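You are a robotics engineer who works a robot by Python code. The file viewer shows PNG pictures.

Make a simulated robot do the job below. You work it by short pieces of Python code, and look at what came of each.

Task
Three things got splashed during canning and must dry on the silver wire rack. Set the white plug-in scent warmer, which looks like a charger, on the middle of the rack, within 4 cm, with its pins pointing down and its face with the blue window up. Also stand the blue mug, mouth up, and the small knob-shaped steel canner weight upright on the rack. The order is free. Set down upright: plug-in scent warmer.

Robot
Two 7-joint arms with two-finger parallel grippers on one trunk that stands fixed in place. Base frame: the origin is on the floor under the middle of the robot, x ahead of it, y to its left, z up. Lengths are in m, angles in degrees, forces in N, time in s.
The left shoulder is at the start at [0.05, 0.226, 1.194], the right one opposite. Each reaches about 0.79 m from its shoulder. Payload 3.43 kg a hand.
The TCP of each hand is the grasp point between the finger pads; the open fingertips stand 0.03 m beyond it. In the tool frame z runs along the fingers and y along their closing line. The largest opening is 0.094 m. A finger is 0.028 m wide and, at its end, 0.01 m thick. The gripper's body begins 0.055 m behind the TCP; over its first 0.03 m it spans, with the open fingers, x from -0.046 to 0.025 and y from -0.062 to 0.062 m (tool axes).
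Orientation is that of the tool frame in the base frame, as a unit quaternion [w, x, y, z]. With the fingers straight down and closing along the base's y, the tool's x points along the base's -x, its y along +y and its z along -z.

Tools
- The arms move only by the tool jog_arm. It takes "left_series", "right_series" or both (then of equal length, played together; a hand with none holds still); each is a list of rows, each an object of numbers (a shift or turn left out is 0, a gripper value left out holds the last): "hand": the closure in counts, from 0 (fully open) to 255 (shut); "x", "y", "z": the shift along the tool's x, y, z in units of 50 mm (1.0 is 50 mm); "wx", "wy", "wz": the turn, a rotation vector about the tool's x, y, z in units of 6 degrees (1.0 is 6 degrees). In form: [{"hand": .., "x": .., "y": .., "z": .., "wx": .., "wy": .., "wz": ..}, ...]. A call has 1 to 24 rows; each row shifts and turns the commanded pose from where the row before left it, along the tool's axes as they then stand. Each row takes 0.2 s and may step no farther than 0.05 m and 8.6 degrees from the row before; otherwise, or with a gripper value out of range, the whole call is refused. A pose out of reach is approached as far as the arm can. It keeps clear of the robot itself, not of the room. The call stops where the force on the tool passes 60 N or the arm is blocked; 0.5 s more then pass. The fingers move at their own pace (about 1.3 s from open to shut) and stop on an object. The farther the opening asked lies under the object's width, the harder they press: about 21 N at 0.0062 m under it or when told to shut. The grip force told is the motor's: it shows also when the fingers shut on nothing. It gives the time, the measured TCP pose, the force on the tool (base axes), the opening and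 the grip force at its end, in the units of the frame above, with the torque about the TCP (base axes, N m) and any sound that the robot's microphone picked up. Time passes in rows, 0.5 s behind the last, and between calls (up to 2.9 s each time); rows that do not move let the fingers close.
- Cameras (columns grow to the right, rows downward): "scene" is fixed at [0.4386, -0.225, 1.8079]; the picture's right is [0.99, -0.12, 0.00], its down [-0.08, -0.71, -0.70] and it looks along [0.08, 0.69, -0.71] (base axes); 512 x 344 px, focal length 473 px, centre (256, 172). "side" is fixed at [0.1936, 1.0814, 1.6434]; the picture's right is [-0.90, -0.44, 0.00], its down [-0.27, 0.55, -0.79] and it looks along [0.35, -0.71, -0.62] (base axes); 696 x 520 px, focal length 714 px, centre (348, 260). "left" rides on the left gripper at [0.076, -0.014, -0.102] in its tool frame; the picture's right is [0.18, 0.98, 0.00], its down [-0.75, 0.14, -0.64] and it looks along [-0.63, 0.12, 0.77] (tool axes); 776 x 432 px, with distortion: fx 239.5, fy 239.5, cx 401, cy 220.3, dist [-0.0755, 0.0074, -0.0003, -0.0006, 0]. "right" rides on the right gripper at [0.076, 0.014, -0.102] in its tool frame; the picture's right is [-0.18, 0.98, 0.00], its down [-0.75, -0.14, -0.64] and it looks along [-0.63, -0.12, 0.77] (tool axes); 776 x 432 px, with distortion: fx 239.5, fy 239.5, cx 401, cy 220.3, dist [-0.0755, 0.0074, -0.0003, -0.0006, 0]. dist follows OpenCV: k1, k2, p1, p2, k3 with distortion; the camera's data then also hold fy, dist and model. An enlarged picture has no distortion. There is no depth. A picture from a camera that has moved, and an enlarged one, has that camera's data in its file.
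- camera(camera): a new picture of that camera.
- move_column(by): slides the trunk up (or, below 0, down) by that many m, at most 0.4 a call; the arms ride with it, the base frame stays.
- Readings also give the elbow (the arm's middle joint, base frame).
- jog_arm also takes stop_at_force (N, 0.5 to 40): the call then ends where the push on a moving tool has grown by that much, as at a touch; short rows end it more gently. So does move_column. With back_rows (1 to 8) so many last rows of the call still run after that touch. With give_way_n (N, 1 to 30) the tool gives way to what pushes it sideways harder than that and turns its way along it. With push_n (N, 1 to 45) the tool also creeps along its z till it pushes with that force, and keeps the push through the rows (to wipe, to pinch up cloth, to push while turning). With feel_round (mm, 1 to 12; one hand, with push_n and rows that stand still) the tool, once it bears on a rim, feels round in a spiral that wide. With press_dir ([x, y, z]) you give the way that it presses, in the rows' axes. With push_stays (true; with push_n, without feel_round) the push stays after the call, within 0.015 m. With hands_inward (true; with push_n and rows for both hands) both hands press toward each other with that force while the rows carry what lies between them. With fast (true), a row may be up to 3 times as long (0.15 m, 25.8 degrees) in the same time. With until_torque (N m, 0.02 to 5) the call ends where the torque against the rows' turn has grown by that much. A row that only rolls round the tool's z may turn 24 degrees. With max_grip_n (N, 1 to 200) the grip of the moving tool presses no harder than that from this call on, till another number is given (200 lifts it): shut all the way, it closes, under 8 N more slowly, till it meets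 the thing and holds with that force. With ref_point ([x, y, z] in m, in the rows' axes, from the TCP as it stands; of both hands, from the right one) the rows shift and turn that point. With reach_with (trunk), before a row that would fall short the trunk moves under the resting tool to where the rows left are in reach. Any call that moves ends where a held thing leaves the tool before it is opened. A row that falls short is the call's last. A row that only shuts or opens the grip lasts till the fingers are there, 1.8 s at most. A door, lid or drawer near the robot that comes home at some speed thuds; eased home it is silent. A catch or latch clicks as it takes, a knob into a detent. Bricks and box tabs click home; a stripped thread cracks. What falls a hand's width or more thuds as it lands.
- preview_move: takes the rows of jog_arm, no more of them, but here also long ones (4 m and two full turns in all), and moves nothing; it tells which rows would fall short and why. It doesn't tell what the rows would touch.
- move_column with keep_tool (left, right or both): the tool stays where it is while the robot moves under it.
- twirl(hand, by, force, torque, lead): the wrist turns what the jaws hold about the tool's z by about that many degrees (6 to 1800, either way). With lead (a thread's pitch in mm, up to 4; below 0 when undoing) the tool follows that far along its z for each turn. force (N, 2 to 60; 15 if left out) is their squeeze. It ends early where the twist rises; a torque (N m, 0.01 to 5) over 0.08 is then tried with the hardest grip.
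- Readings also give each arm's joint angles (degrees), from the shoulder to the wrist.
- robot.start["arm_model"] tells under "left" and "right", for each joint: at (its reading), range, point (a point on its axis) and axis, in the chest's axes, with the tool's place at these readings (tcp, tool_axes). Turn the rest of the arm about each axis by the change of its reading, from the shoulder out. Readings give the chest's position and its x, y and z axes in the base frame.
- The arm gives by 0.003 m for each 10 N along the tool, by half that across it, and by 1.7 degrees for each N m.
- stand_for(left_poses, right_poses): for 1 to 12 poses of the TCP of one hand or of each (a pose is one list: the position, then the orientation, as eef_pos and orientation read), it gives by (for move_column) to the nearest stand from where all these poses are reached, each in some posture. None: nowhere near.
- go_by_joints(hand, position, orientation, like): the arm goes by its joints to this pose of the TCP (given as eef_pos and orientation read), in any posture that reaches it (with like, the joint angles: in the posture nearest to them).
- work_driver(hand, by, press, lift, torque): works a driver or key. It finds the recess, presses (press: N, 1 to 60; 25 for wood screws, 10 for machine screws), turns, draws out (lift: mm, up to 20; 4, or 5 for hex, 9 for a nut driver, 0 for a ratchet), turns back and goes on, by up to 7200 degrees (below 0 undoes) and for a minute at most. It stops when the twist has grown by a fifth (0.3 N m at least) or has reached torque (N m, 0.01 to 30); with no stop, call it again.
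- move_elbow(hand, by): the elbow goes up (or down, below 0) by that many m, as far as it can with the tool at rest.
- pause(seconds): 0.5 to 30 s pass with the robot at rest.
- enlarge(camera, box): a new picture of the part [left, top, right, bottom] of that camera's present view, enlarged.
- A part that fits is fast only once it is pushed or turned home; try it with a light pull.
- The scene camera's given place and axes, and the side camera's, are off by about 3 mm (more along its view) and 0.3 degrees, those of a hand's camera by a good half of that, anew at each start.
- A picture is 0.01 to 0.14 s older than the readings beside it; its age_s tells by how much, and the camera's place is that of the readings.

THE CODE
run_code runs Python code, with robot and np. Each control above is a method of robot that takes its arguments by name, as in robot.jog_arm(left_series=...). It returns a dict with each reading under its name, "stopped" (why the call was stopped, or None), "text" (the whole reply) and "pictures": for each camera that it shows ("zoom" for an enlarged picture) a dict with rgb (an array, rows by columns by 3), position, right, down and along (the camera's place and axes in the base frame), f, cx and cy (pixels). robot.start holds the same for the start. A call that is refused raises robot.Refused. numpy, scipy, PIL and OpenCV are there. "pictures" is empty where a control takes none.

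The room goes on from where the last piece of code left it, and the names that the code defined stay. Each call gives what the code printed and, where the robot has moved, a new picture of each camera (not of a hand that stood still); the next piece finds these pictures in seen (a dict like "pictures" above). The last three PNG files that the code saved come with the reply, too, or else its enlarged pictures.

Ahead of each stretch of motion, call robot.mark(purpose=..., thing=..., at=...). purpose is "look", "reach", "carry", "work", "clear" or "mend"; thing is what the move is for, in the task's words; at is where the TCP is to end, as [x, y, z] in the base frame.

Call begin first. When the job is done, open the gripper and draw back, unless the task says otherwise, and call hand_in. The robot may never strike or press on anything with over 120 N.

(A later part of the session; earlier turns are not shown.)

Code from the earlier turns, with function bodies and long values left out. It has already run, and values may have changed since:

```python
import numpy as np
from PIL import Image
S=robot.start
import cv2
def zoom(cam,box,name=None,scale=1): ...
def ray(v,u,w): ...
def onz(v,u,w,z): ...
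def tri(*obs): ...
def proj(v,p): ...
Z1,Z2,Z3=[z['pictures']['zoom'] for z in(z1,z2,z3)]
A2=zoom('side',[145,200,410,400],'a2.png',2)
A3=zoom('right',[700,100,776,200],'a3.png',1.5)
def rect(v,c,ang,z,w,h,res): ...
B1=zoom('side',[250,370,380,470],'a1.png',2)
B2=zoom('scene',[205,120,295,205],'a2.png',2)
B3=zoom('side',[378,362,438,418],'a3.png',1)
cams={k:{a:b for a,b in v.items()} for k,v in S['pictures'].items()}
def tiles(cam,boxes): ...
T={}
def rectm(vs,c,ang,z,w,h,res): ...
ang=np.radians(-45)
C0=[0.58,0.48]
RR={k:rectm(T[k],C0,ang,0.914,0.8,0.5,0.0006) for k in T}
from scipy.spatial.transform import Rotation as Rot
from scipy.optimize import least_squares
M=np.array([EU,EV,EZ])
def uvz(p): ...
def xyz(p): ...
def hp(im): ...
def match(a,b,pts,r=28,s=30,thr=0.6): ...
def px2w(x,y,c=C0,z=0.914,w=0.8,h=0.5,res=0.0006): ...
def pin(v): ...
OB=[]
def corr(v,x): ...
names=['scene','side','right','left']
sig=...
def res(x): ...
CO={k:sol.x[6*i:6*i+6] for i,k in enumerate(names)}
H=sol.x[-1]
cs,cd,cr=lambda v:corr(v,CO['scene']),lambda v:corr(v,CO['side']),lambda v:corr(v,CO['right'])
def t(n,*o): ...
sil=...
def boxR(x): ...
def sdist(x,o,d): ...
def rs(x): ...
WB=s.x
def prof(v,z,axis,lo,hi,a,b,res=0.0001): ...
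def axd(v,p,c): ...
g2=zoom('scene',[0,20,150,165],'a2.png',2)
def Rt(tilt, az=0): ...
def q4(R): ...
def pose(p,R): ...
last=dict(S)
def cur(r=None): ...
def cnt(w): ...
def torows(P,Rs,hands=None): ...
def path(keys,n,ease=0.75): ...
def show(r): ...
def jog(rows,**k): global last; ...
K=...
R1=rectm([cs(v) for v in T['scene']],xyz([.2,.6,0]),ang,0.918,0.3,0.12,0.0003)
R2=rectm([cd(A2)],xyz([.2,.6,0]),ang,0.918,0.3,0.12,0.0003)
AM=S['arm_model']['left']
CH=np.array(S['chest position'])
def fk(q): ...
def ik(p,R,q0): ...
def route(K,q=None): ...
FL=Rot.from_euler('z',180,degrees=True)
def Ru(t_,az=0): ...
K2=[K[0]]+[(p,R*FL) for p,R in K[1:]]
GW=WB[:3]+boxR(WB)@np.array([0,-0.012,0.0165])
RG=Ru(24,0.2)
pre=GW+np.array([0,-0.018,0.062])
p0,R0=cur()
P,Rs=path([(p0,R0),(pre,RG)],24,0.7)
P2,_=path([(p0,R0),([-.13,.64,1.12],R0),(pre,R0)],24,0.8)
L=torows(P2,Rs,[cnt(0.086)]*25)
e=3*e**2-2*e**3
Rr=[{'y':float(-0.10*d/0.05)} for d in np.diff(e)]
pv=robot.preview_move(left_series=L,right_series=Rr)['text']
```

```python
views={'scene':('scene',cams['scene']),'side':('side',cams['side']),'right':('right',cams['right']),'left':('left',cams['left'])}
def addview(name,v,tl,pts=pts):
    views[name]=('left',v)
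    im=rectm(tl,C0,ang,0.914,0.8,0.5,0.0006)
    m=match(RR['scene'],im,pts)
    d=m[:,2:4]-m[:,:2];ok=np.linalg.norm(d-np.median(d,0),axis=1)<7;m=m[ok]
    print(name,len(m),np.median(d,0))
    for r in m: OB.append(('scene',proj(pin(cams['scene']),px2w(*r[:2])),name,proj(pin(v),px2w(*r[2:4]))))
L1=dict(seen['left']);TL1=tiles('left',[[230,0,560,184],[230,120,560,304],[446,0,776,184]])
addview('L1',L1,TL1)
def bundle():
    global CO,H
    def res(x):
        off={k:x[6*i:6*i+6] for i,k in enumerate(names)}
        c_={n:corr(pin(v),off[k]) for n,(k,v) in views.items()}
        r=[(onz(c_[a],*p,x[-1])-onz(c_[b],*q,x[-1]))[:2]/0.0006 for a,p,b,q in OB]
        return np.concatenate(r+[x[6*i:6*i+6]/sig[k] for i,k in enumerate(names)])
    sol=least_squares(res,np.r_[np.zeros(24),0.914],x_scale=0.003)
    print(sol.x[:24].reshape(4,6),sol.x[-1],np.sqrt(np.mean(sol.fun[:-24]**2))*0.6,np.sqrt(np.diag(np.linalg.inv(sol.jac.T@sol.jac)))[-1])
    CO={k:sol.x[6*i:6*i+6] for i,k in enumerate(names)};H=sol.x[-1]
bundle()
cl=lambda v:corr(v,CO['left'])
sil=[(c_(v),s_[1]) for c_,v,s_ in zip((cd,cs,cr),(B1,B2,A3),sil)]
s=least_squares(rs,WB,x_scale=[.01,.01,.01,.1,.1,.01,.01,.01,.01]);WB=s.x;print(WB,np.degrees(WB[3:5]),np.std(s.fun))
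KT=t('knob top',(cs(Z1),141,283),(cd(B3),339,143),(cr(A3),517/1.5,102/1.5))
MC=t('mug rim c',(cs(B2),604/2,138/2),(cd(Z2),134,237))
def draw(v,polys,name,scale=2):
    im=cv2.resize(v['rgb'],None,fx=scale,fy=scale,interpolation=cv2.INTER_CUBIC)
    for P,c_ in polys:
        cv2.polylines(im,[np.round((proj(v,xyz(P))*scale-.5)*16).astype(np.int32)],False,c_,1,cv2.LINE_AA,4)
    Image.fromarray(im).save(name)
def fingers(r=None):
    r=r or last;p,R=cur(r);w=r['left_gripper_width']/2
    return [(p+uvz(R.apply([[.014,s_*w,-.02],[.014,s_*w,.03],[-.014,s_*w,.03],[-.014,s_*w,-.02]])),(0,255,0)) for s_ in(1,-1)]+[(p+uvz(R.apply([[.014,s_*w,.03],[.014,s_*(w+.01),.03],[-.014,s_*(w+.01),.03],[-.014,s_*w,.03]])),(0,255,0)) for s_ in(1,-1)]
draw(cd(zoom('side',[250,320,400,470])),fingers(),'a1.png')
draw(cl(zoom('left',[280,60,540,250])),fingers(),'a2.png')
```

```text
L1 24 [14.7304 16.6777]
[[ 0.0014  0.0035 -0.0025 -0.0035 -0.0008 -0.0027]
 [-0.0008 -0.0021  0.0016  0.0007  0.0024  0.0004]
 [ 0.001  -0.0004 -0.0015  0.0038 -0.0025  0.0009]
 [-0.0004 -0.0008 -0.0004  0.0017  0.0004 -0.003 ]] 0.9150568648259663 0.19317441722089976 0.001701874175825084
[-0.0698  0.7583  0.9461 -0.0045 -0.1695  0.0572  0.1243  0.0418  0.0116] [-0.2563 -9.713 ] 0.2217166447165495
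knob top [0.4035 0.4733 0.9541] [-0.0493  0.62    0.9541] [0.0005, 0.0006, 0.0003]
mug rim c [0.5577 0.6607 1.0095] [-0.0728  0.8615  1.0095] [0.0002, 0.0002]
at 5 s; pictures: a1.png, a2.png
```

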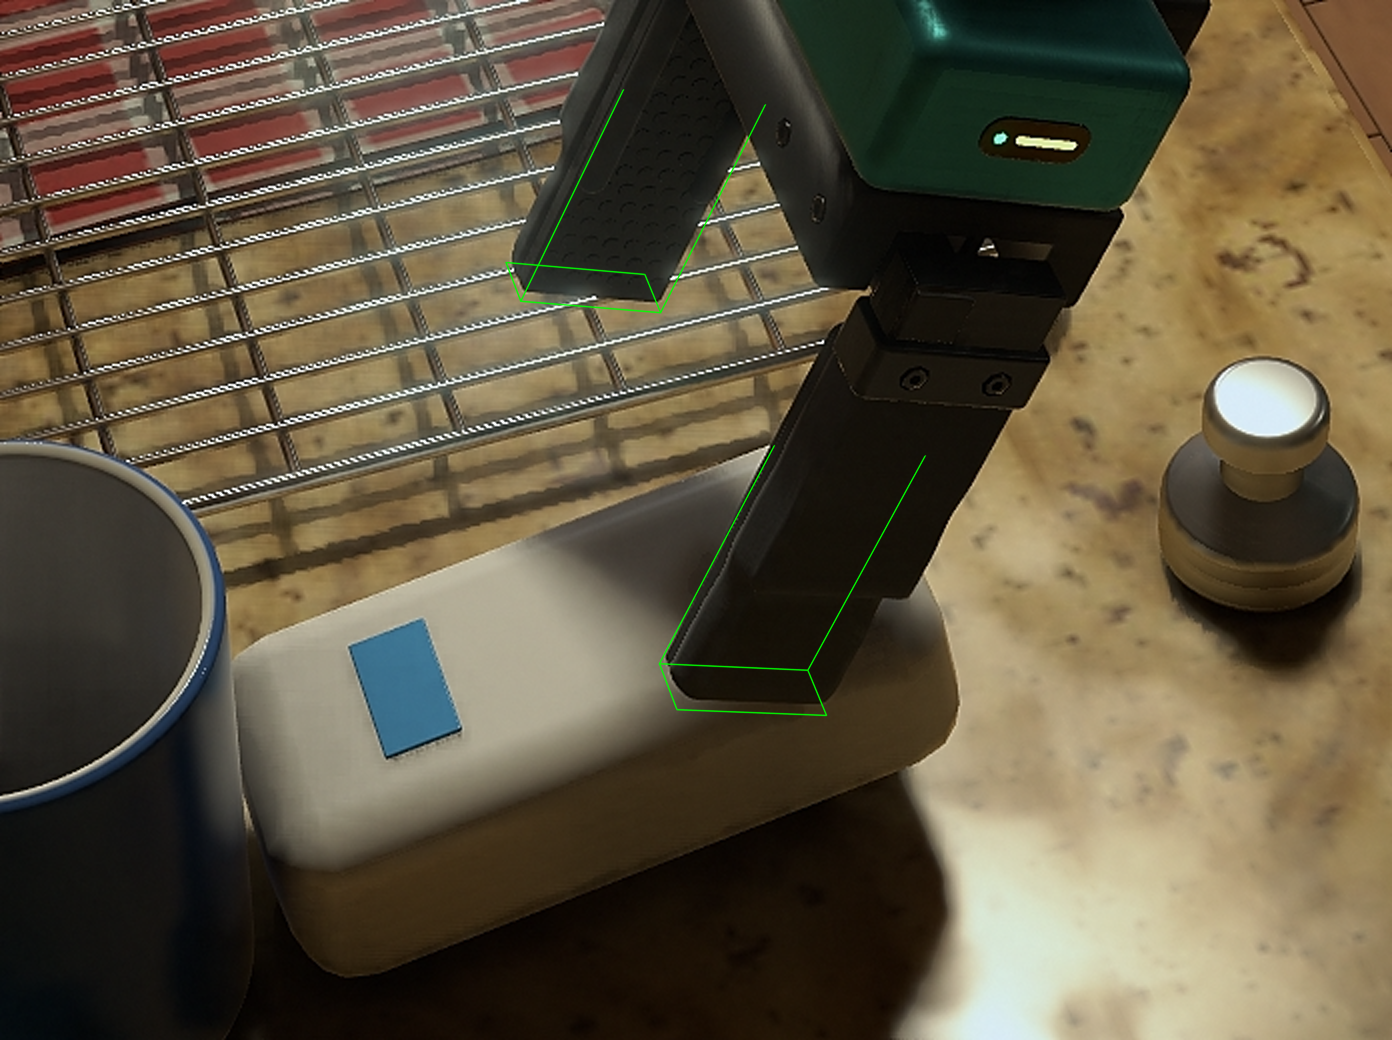

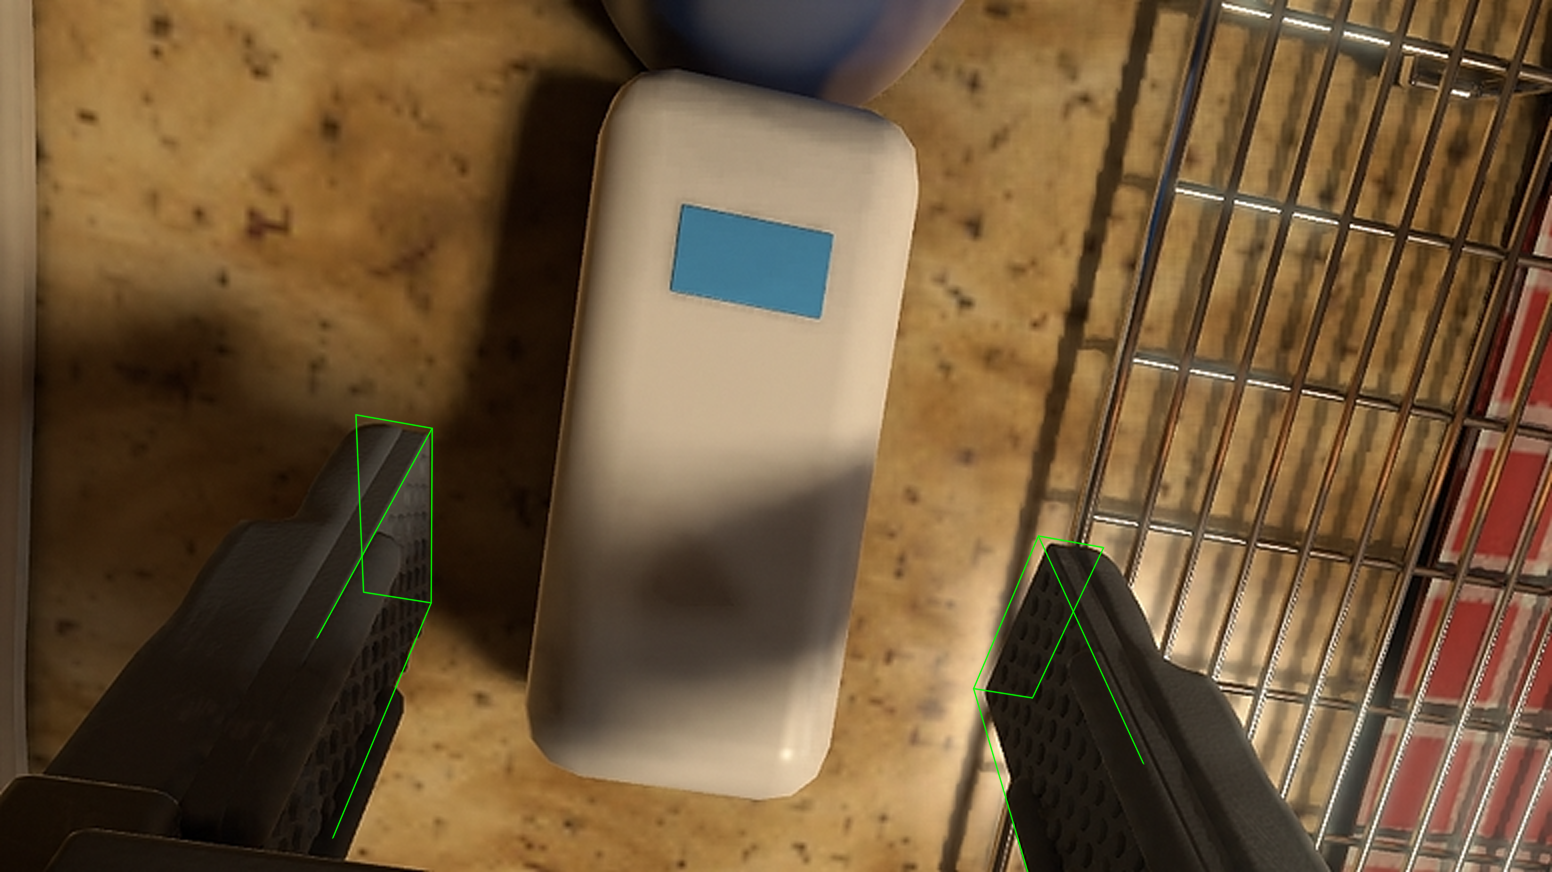

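```python
GW=WB[:3]+boxR(WB)@np.array([0,-0.012,0.0165])+np.array([-0.0004,0,0]);print(GW)
P,Rs=path([cur(),(GW,RG)],7)
L=torows(P,Rs,[cnt(0.078)]*8)+[{'x':0.0},{'hand':255}]
r=jog(L,max_grip_n=25)
```

```text
[-0.0702  0.7493  0.9644]
t 8.3 stop None uvz [-0.0706  0.7495  0.9645] tilt 24.20 az 179.75 roll -0.17
left_eef_pos: [0.48, 0.5799, 0.9645]
left_orientation: [-0.082, 0.903, 0.376, 0.193]
left_wrist_force: [0.8, -0.2, 0.0]
left_mean force: [-0.18, 0.04, 0.11]
left_torque: [-0.02, 0.0, -0.02]
left_gripper_width: 0.0617
left_finger_force: 21.4
left_joint angles: [84.3, -1.1, 93.6, 80.0, 109.4, 65.5, -37.7]
left_elbow: [0.3528, 0.2403, 1.165]
left joints allow a turn about the tool's z of: [160.0, -210.0]
trunk travel left (down, up): [-0.221, 0.045]
chest position: [0.0, -0.0, 1.1942]
at 8 s; pictures: scene, left, side
```

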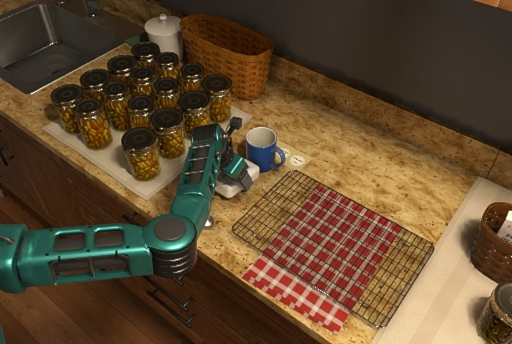

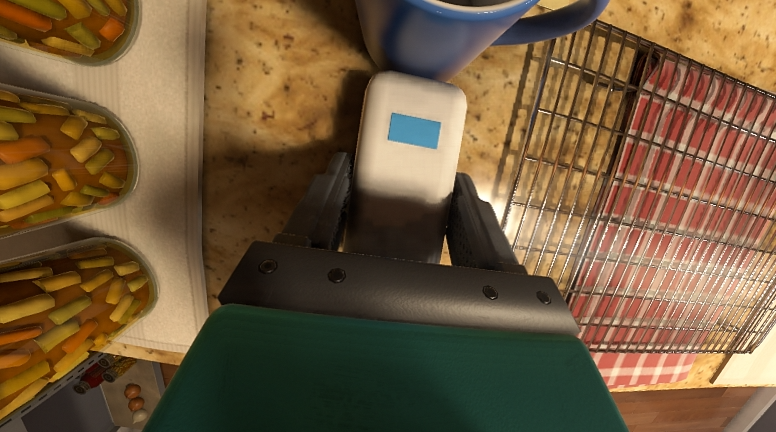

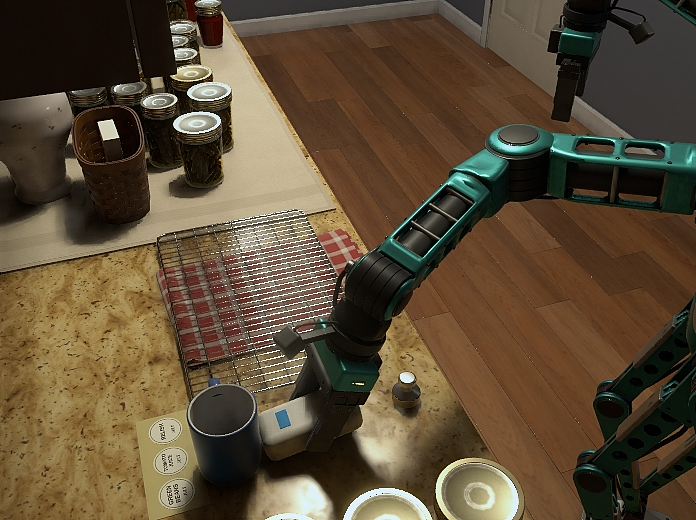

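```python
WIN=np.array([[0.0127,0.0368,0.022],[0.0127,0.0231,0.022],[-0.0127,0.0231,0.022],[-0.0127,0.0368,0.022],[0.0127,0.0368,0.022]])
def wpoly(c,R):
    return [(c+WIN@R.T,(255,0,0))]
Gs=zoom('side',[250,340,400,470]);Gl=zoom('left',[280,60,540,270])
draw(cd(Gs),fingers()+wpoly(WB[:3],boxR(WB)),'a1.png')
draw(cl(Gl),fingers()+wpoly(WB[:3],boxR(WB)),'a2.png')
draw(cs(zoom('scene',[190,120,300,215])),fingers()+wpoly(WB[:3],boxR(WB)),'a3.png')
```

```text
at 8 s; pictures: a1.png, a2.png, a3.png
```

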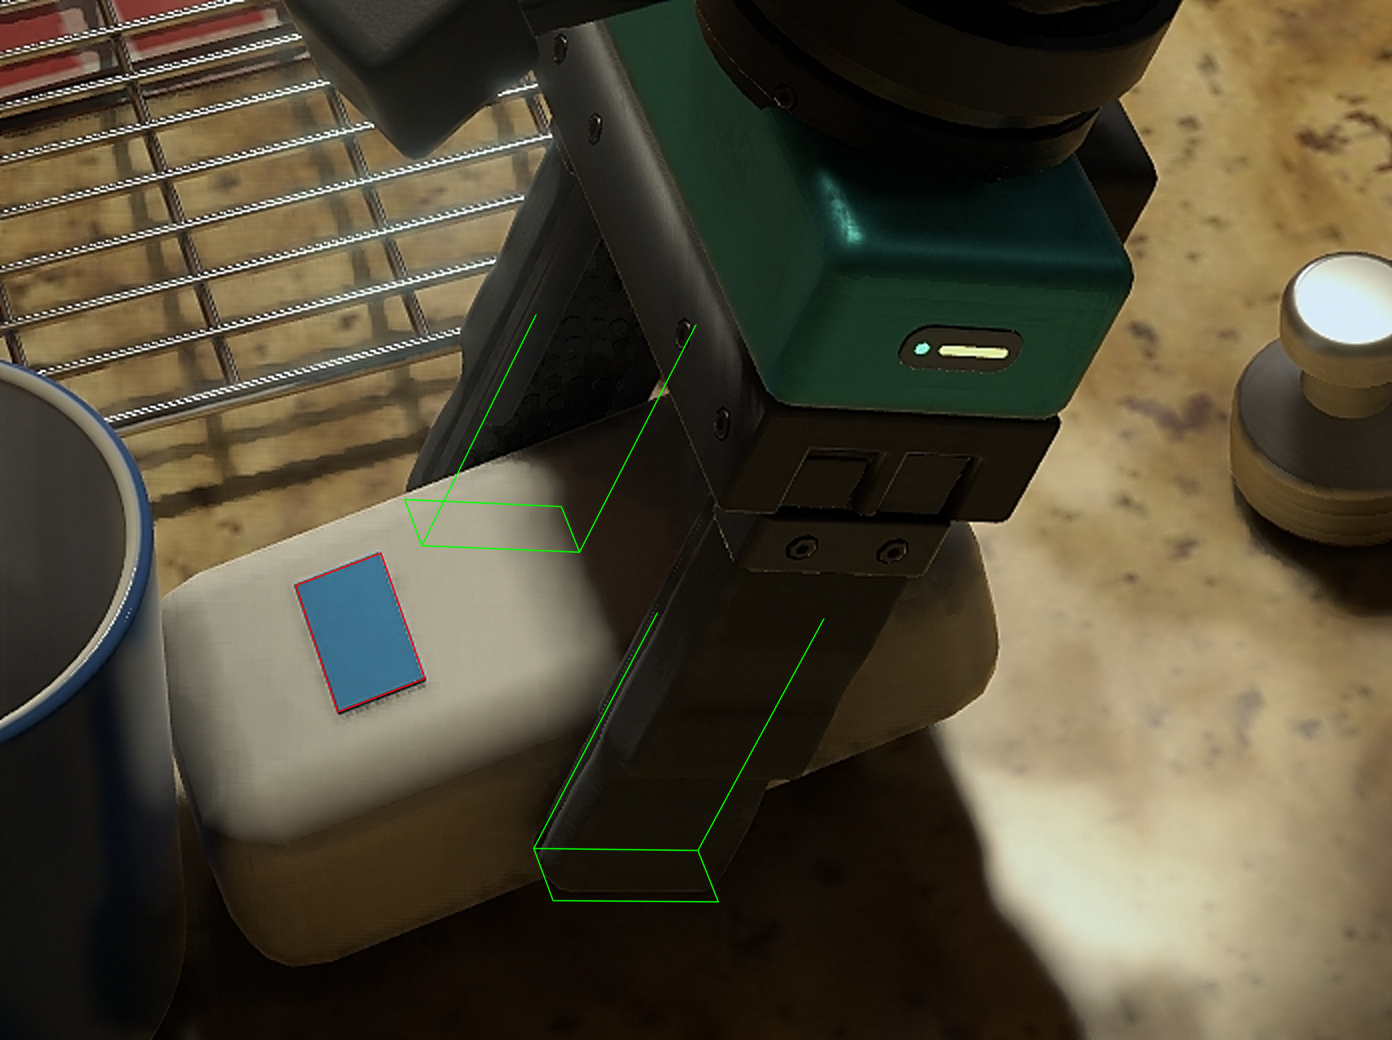

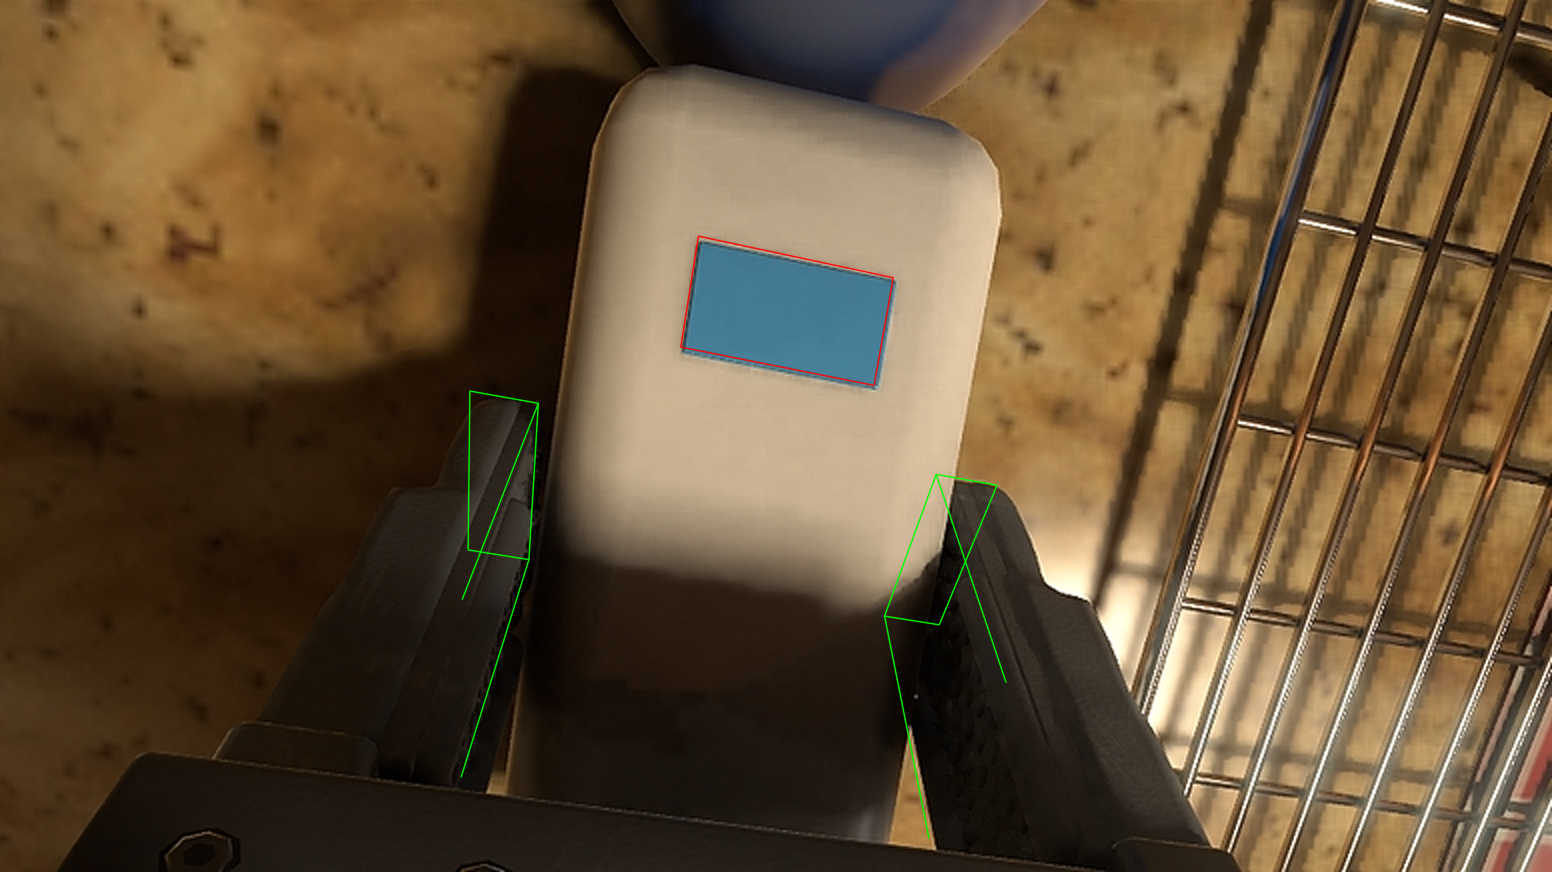

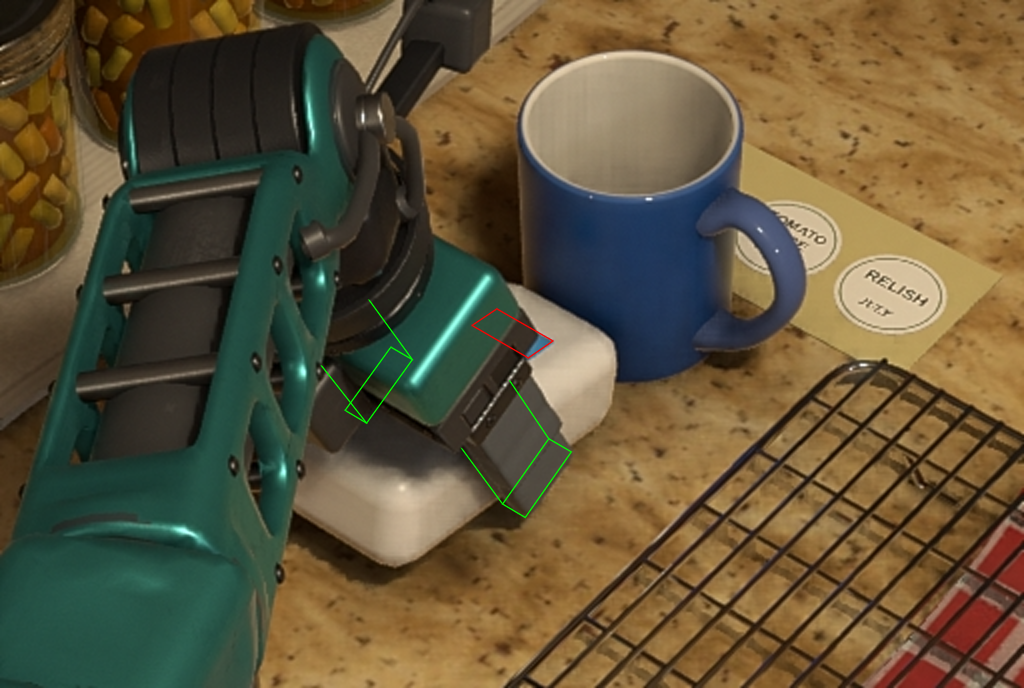

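```python
r=robot.pause(seconds=0.5);show(r)
g=zoom('left',[320,140,490,260])
im=(np.clip(g['rgb']/255.,0,1)**0.5*255).astype(np.uint8)
Image.fromarray(im).resize((1552,872),Image.LANCZOS).save('a1.png')
```

```text
t 8.9 stop None uvz [-0.0706  0.7495  0.9645] tilt 24.20 az 179.75 roll -0.17
left_eef_pos: [0.4801, 0.5799, 0.9645]
left_orientation: [-0.082, 0.903, 0.376, 0.193]
left_wrist_force: [-0.6, -0.5, -0.7]
left_mean force: [0.01, 0.31, 0.29]
left_torque: [0.01, 0.02, 0.04]
left_gripper_width: 0.0617
left_finger_force: 20.9
left_joint angles: [84.3, -1.1, 93.6, 80.0, 109.4, 65.5, -37.7]
left_elbow: [0.3528, 0.2403, 1.165]
trunk travel left (down, up): [-0.221, 0.045]
chest position: [0.0, -0.0, 1.1942]
at 9 s; pictures: scene, side, a1.png
```

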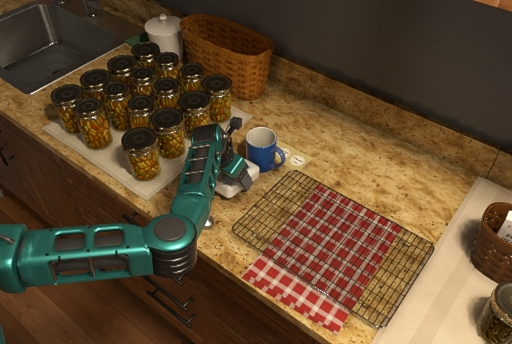

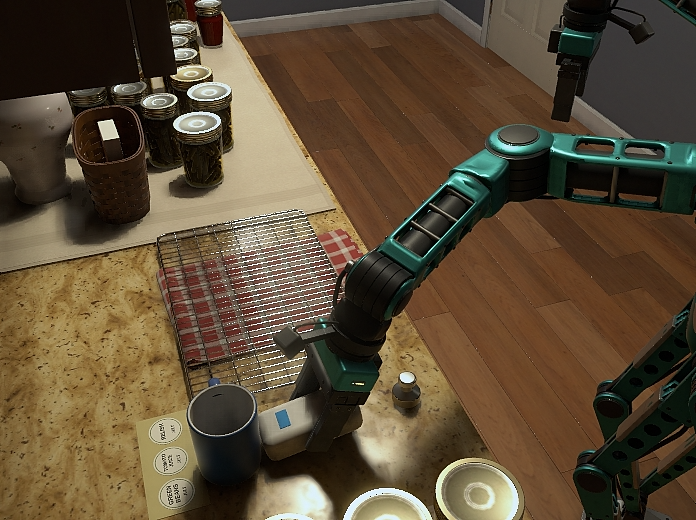

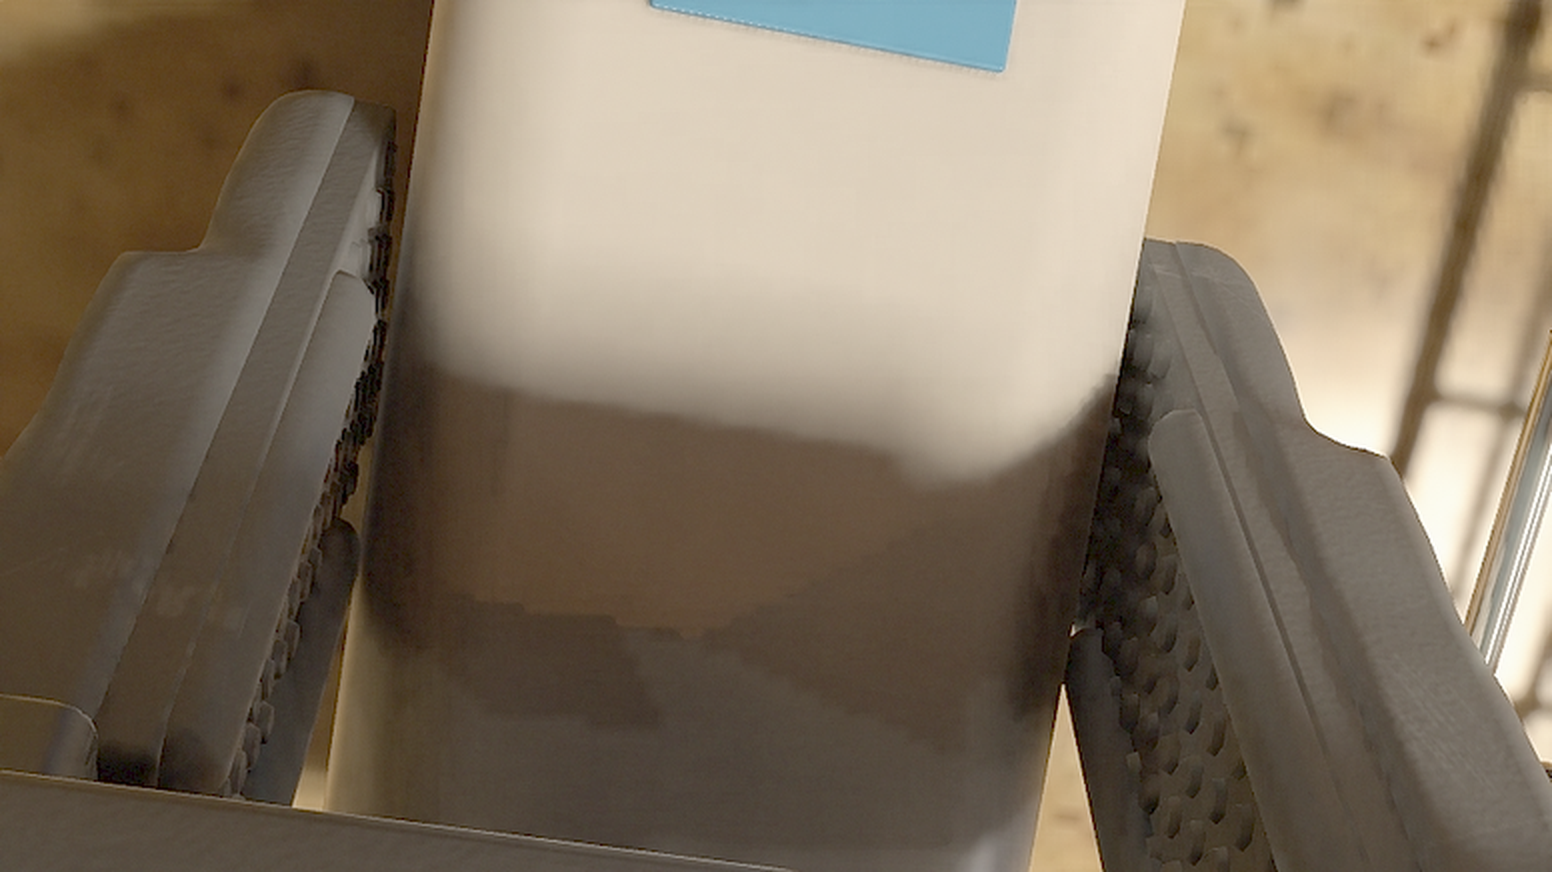

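```python
RM=Rot.from_matrix(M)  # base->uvz
p,R=cur();Ruv=RM*R
W_in=(Ruv.inv().apply(WB[:3]-p),Ruv.inv()*Rot.from_matrix(boxR(WB)))
Rp=RM.inv()*W_in[1].inv()
WT=np.array([0.212,0.746,0.9335+0.0209])
PW=WT-(RM*Rp).apply(W_in[0]);print(PW)
Rmid=Rot.from_rotvec((Rp*R.inv()).as_rotvec()*0.5)*R
P,Rs=path([(p,R),(p+[0.004,-0.009,0.032],R),([0.02,.737,1.025],Rmid),([0.17,PW[1],1.02],Rp),(PW+[0,0,0.028],Rp)],20,0.9)
L=torows(P,Rs)
pv=robot.preview_move(left_series=L)['text'];print(pv)
if pv.startswith('every'):
    robot.mark(purpose='carry',thing='plug-in scent warmer',at=xyz(PW).tolist())
    r=jog(L)
```

```text
[0.2112 0.7341 0.9711]
every row is in reach
t 12.2 stop stopped in row 15 (left hand): the held thing left the tool; the commanded pose is now the measured one uvz [0.1505 0.7313 1.0219] tilt 33.70 az 179.50 roll -0.11
left_eef_pos: [0.6235, 0.4107, 1.0219]
left_orientation: [-0.113, 0.883, 0.37, 0.267]
left_wrist_force: [0.9, -0.6, 0.3]
left_torque: [0.01, 0.01, -0.02]
left_gripper_width: 0.019
left_finger_force: 0.1
left_joint angles: [84.6, -21.9, 83.7, 69.9, 97.3, 58.7, -2.5]
left_elbow: [0.3392, 0.1317, 1.1669]
left joints allow a turn about the tool's z of: [170.0, -170.0]
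trunk travel left (down, up): [-0.222, 0.045]
chest position: [-0.0001, 0.0001, 1.1942]
stopped in row 15 (left hand): the held thing left the tool; the commanded pose is now the measured one
at 12 s; pictures: scene, left, side
```

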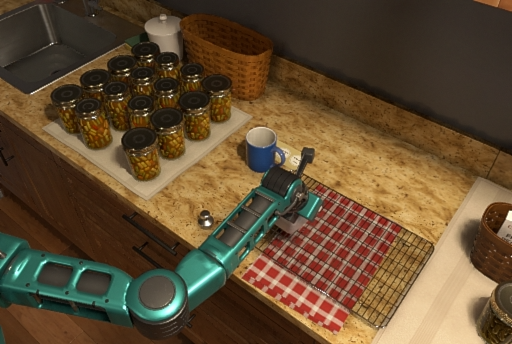

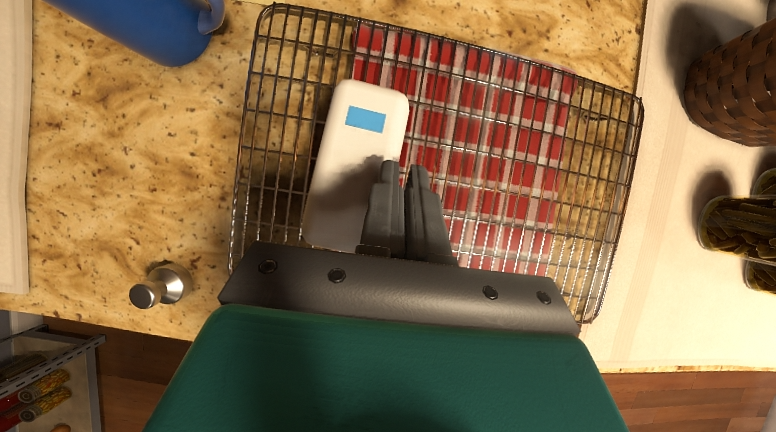

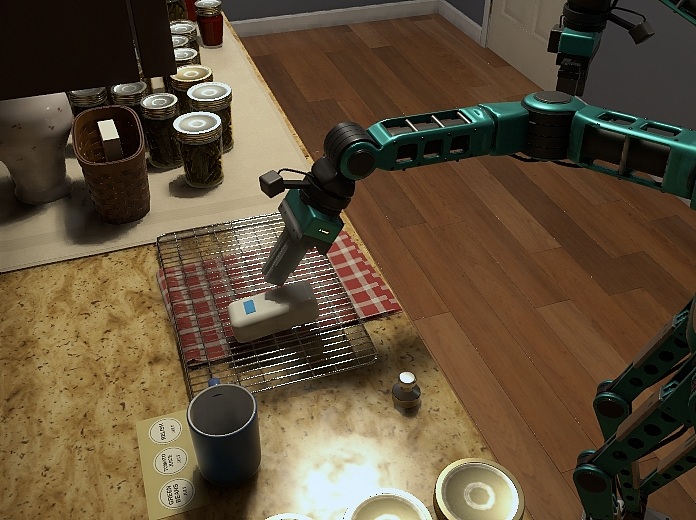

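```python
c_=robot.camera(camera='left');print(c_['text'])
F1=zoom('left',[280,60,500,270]);im=(np.clip(F1['rgb']/255.,0,1)**0.7*255).astype(np.uint8)
Image.fromarray(im).resize((1552,872),Image.LANCZOS).save('a1.png')
F2=zoom('side',[210,240,350,355],'a2.png',2)
F3=zoom('right',[640,120,776,260],'a3.png',2)
```

```text
taken
at 12 s; pictures: a1.png, a2.png, a3.png
```

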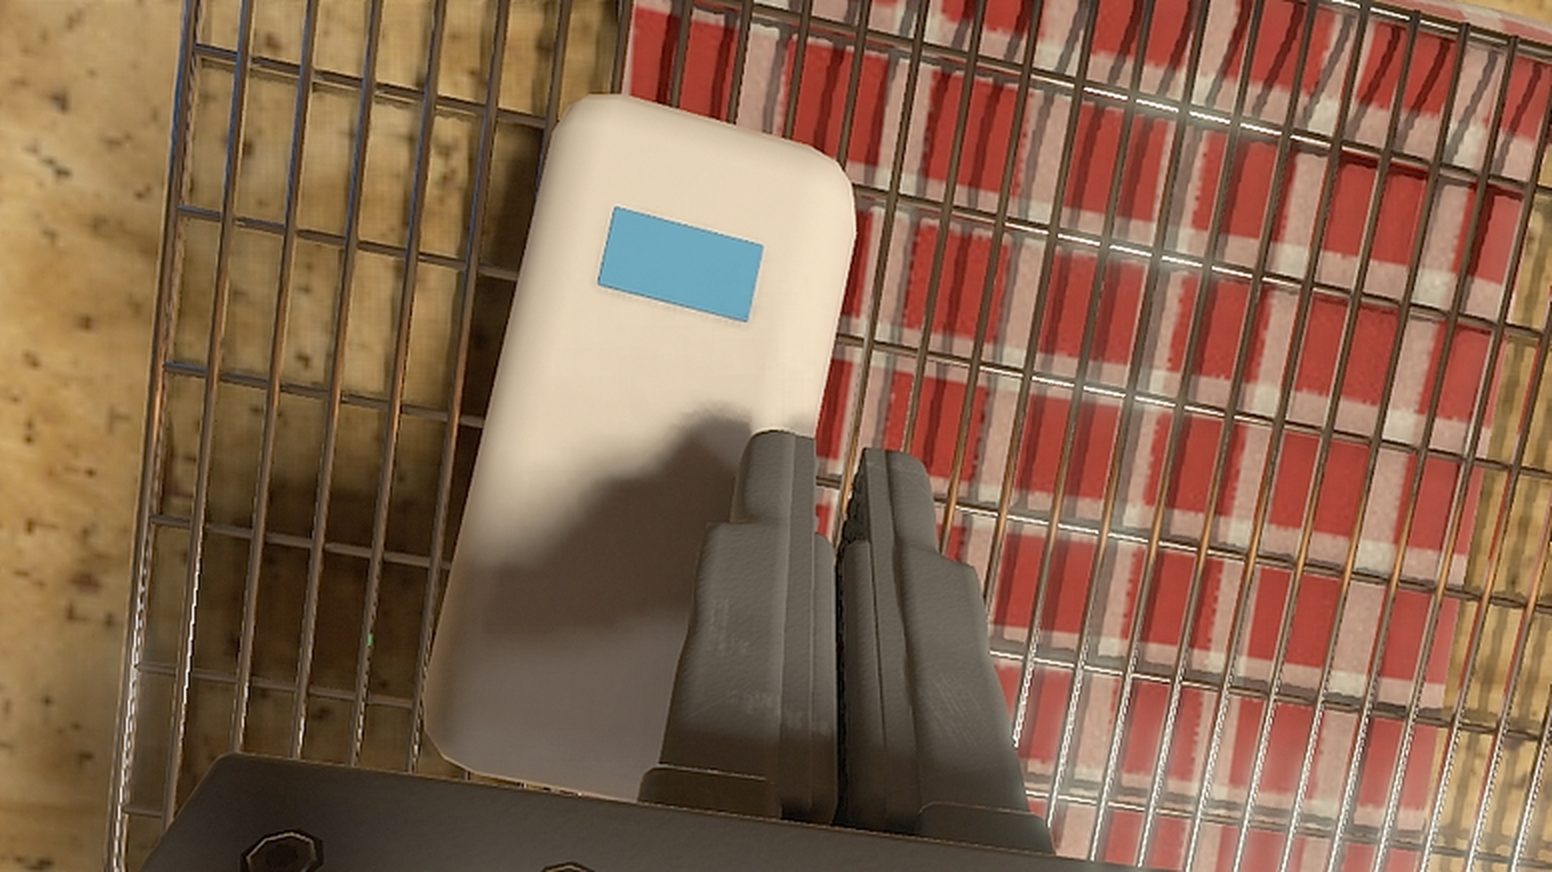

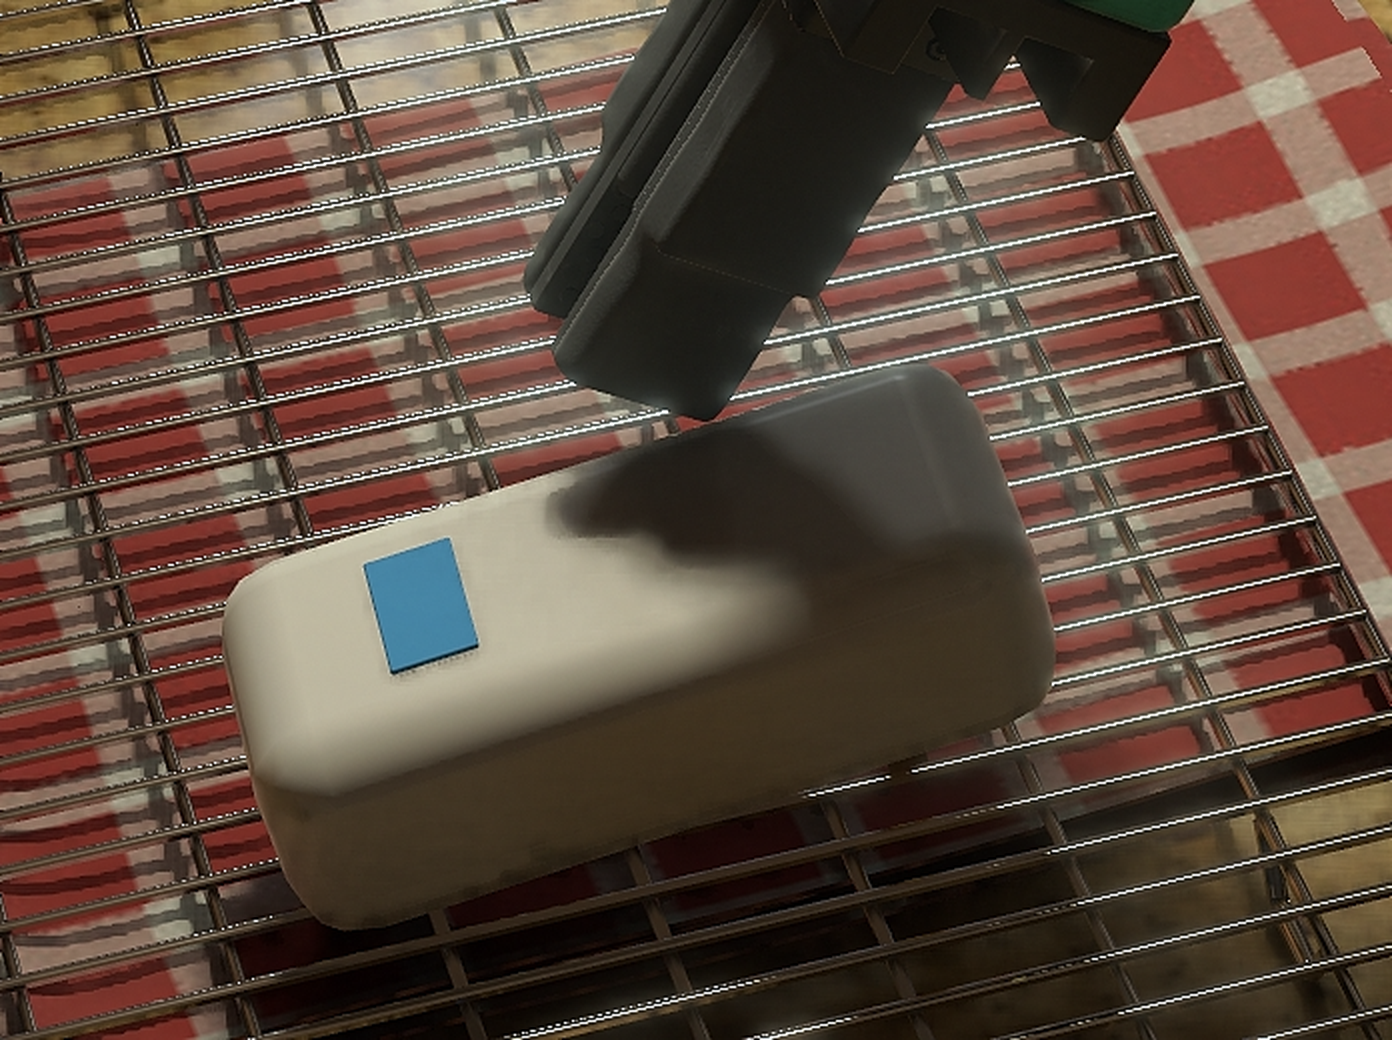

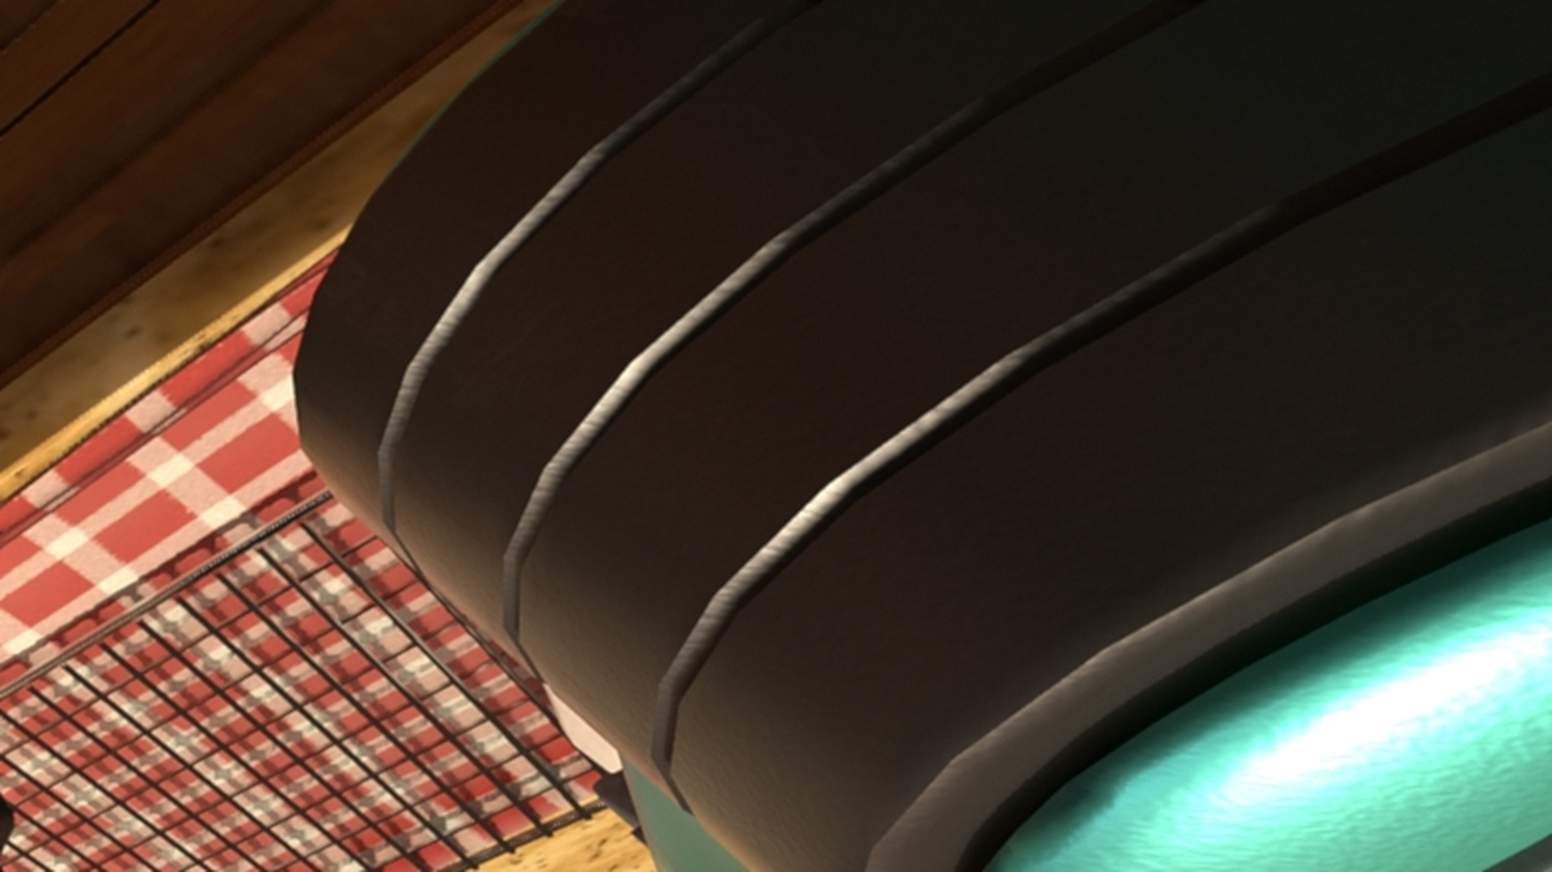

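```python
r=robot.pause(seconds=0.5);show(r);last=r
def tool_ray(v,u,w,rr):
    o,d=ray(cl(v),u,w);p,R=cur(rr);return R.inv().apply(o-xyz(p)),R.inv().apply(d)
def on_x(v,u,w,rr,x=0.014):
    o,d=tool_ray(v,u,w,rr);return o+d*(x-o[0])/d[0]
for n,pp in dict(ltip=(815,437),rtip=(862,448),lrib=(832,543),rrib=(845,545),lribroot=(812,532),rribroot=(868,541)).items(): print('shut',n,on_x(F1,pp[0]/2,pp[1]/2,last))
rg={'left_eef_pos':[0.4801,0.5799,0.9645],'left_orientation':[-0.082,0.903,0.376,0.193]}
for n,pp in dict(ltip=(395,108),rtip=(1143,240),lrib=(372,290),rrib=(1150,425),lribroot=(335,272),rribroot=(1195,410)).items(): print('grip',n,on_x(g,pp[0]/2,pp[1]/2,rg))
for n,pp in dict(llow=(357,535),rlow=(1072,640)).items(): print('grip',n,on_x(g,pp[0]/2,pp[1]/2,rg,-0.012))
sil0=sil
sil=[(cl(F1),np.array([(600,95),(700,116),(800,143),(845,175),(857,220),(835,340),(560,120),(530,230),(490,390),(455,560),(425,700),(440,755),(520,782)])/2),
(cd(F2),np.array([(260,566),(400,520),(600,456),(800,395),(910,364),(965,395),(1020,520),(1054,640),(1035,708),(900,760),(700,822),(500,888),(345,930),(285,875),(240,730),(224,620)])/2)]
def rs2(x): return rs(np.r_[x,WB[5:]])
s=least_squares(rs2,[.12,.75,.956,0,0],x_scale=[.01,.01,.01,.1,.1]);W2=np.r_[s.x,WB[5:]];print(W2,np.degrees(W2[3:5]),np.round(s.fun,1))
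for a,b in[((764,245),(364,563)),((748,322),(451,537)),((598,283),(479,645)),((614,207),(391,670))]: t('win',(cl(F1),a[0]/2,a[1]/2),(cd(F2),b[0]/2,b[1]/2))
```

```text
t 12.9 stop None uvz [0.1504 0.7312 1.0219] tilt 33.70 az 179.50 roll -0.11
left_eef_pos: [0.6234, 0.4107, 1.0219]
left_orientation: [-0.113, 0.883, 0.37, 0.267]
left_wrist_force: [-0.3, 0.1, 0.2]
left_mean force: [0.1, -0.04, -0.01]
left_torque: [0.03, 0.03, -0.01]
left_gripper_width: 0.0
left_finger_force: 16.6
left_joint angles: [84.6, -21.9, 83.7, 70.0, 97.5, 58.7, -2.7]
left_elbow: [0.3392, 0.1317, 1.1669]
trunk travel left (down, up): [-0.222, 0.045]
chest position: [0.0, -0.0, 1.1942]
shut ltip [ 0.014 -0.003  0.03 ]
shut rtip [0.014  0.0042 0.0291]
shut lrib [ 0.014  -0.0005  0.0012]
shut rrib [0.014  0.0012 0.0012]
shut lribroot [ 0.014  -0.0031  0.003 ]
shut rribroot [0.014  0.0042 0.003 ]
grip ltip [ 0.014  -0.03    0.0284]
grip rtip [0.014  0.0334 0.0286]
grip lrib [ 0.014  -0.0271  0.0004]
grip rrib [ 0.014   0.0286 -0.0005]
grip lribroot [ 0.014  -0.0299  0.0019]
grip rribroot [0.014  0.0326 0.0026]
grip llow [-0.012  -0.0279  0.0055]
grip rlow [-0.012   0.032   0.0056]
[ 0.1205  0.7542  0.964  -0.0491 -0.1686  0.0572  0.1243  0.0418  0.0116] [-2.8141 -9.6622] [-0.5 -0.3 -0.3 -0.7 -0.4 -0.1 -0.2  0.1  0.6  0.1 -0.2 -0.  -0.3  0.2
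  0.2  0.2 -0.2 -0.3 -0.8 -0.2 -0.4 -0.2 -0.2 -0.7 -0.6 -0.3  0.2  0.1
 -0.5]
win [0.6564 0.4654 0.9799] [0.135  0.7933 0.9799] [0.0001, 0.0001]
win [0.6462 0.4563 0.982 ] [0.1343 0.7796 0.982 ] [0.0, 0.0]
win [0.6293 0.4755 0.9818] [0.1087 0.7812 0.9818] [0.0, 0.0]
win [0.6392 0.4845 0.9799] [0.1094 0.7946 0.9799] [0.0003, 0.0003]
at 13 s; pictures: scene, side
```

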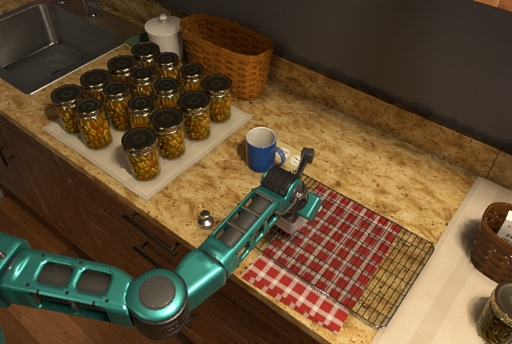

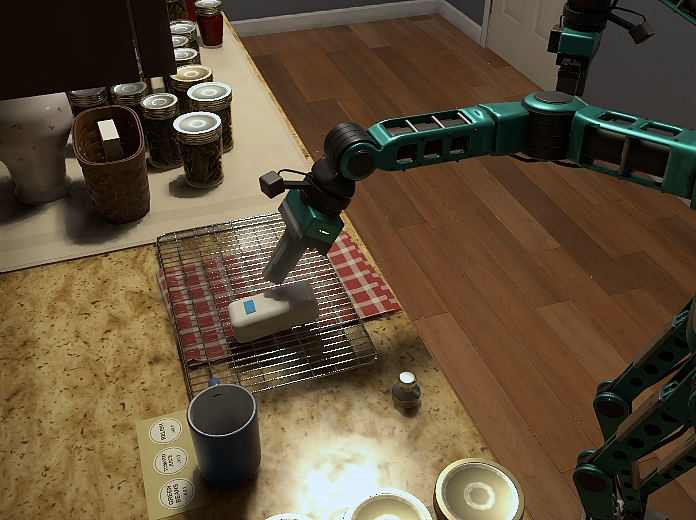

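```python
RW2=Rot.from_matrix(boxR(W2))
G2=W2[:3]+RW2.apply([0,-0.009,0.0283])+[-0.0003,0,0]
RG2=RM.inv()*RW2*RM*Ru(30,0)
print(G2)
p,R=cur()
P,Rs=path([(p,R),(p+[-0.006,0.001,0.017],R),(G2+[0,-0.007,0.044],RG2)],8,0.5)
Pb,Rb=path([(P[-1],Rs[-1]),(G2,RG2)],7,0.7)
L=torows(P,Rs,[None,None]+[cnt(0.082)]*7)+torows(Pb,Rb)+[{'x':0.0},{'hand':255}]
chk=L+torows([G2,G2+[0.09,0,0.03],G2+[0.09,0,0]],[RG2]*3)
pv=robot.preview_move(left_series=chk)['text'];print(pv)
if pv.startswith('every'):
    robot.mark(purpose='mend',thing='plug-in scent warmer',at=xyz(G2).tolist())
    r=jog(L,max_grip_n=200)
    g=zoom('left',[280,60,540,270]);draw(cl(g),fingers()+wpoly(W2[:3],boxR(W2)),'a1.png')
    g2=zoom('side',[210,240,350,355]);draw(cd(g2),fingers()+wpoly(W2[:3],boxR(W2)),'a2.png')
```

```text
[0.12   0.7501 0.9934]
every row is in reach
t 17.4 stop None uvz [0.1213 0.7493 0.9923] tilt 20.24 az -177.28 roll 0.04
left_eef_pos: [0.6156, 0.4441, 0.9923]
left_orientation: [-0.063, 0.918, 0.355, 0.164]
left_wrist_force: [0.2, 0.0, 0.7]
left_mean force: [0.23, -0.17, 0.01]
left_torque: [0.0, -0.05, 0.01]
left_gripper_width: 0.0615
left_finger_force: 21.1
left_joint angles: [86.2, -9.0, 87.6, 56.4, 96.1, 69.2, -5.5]
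left_elbow: [0.3563, 0.1987, 1.1736]
left joints allow a turn about the tool's z of: [170.0, -170.0]
trunk travel left (down, up): [-0.222, 0.045]
chest position: [0.0, -0.0, 1.1942]
at 17 s; pictures: scene, left, side, a1.png, a2.png
```

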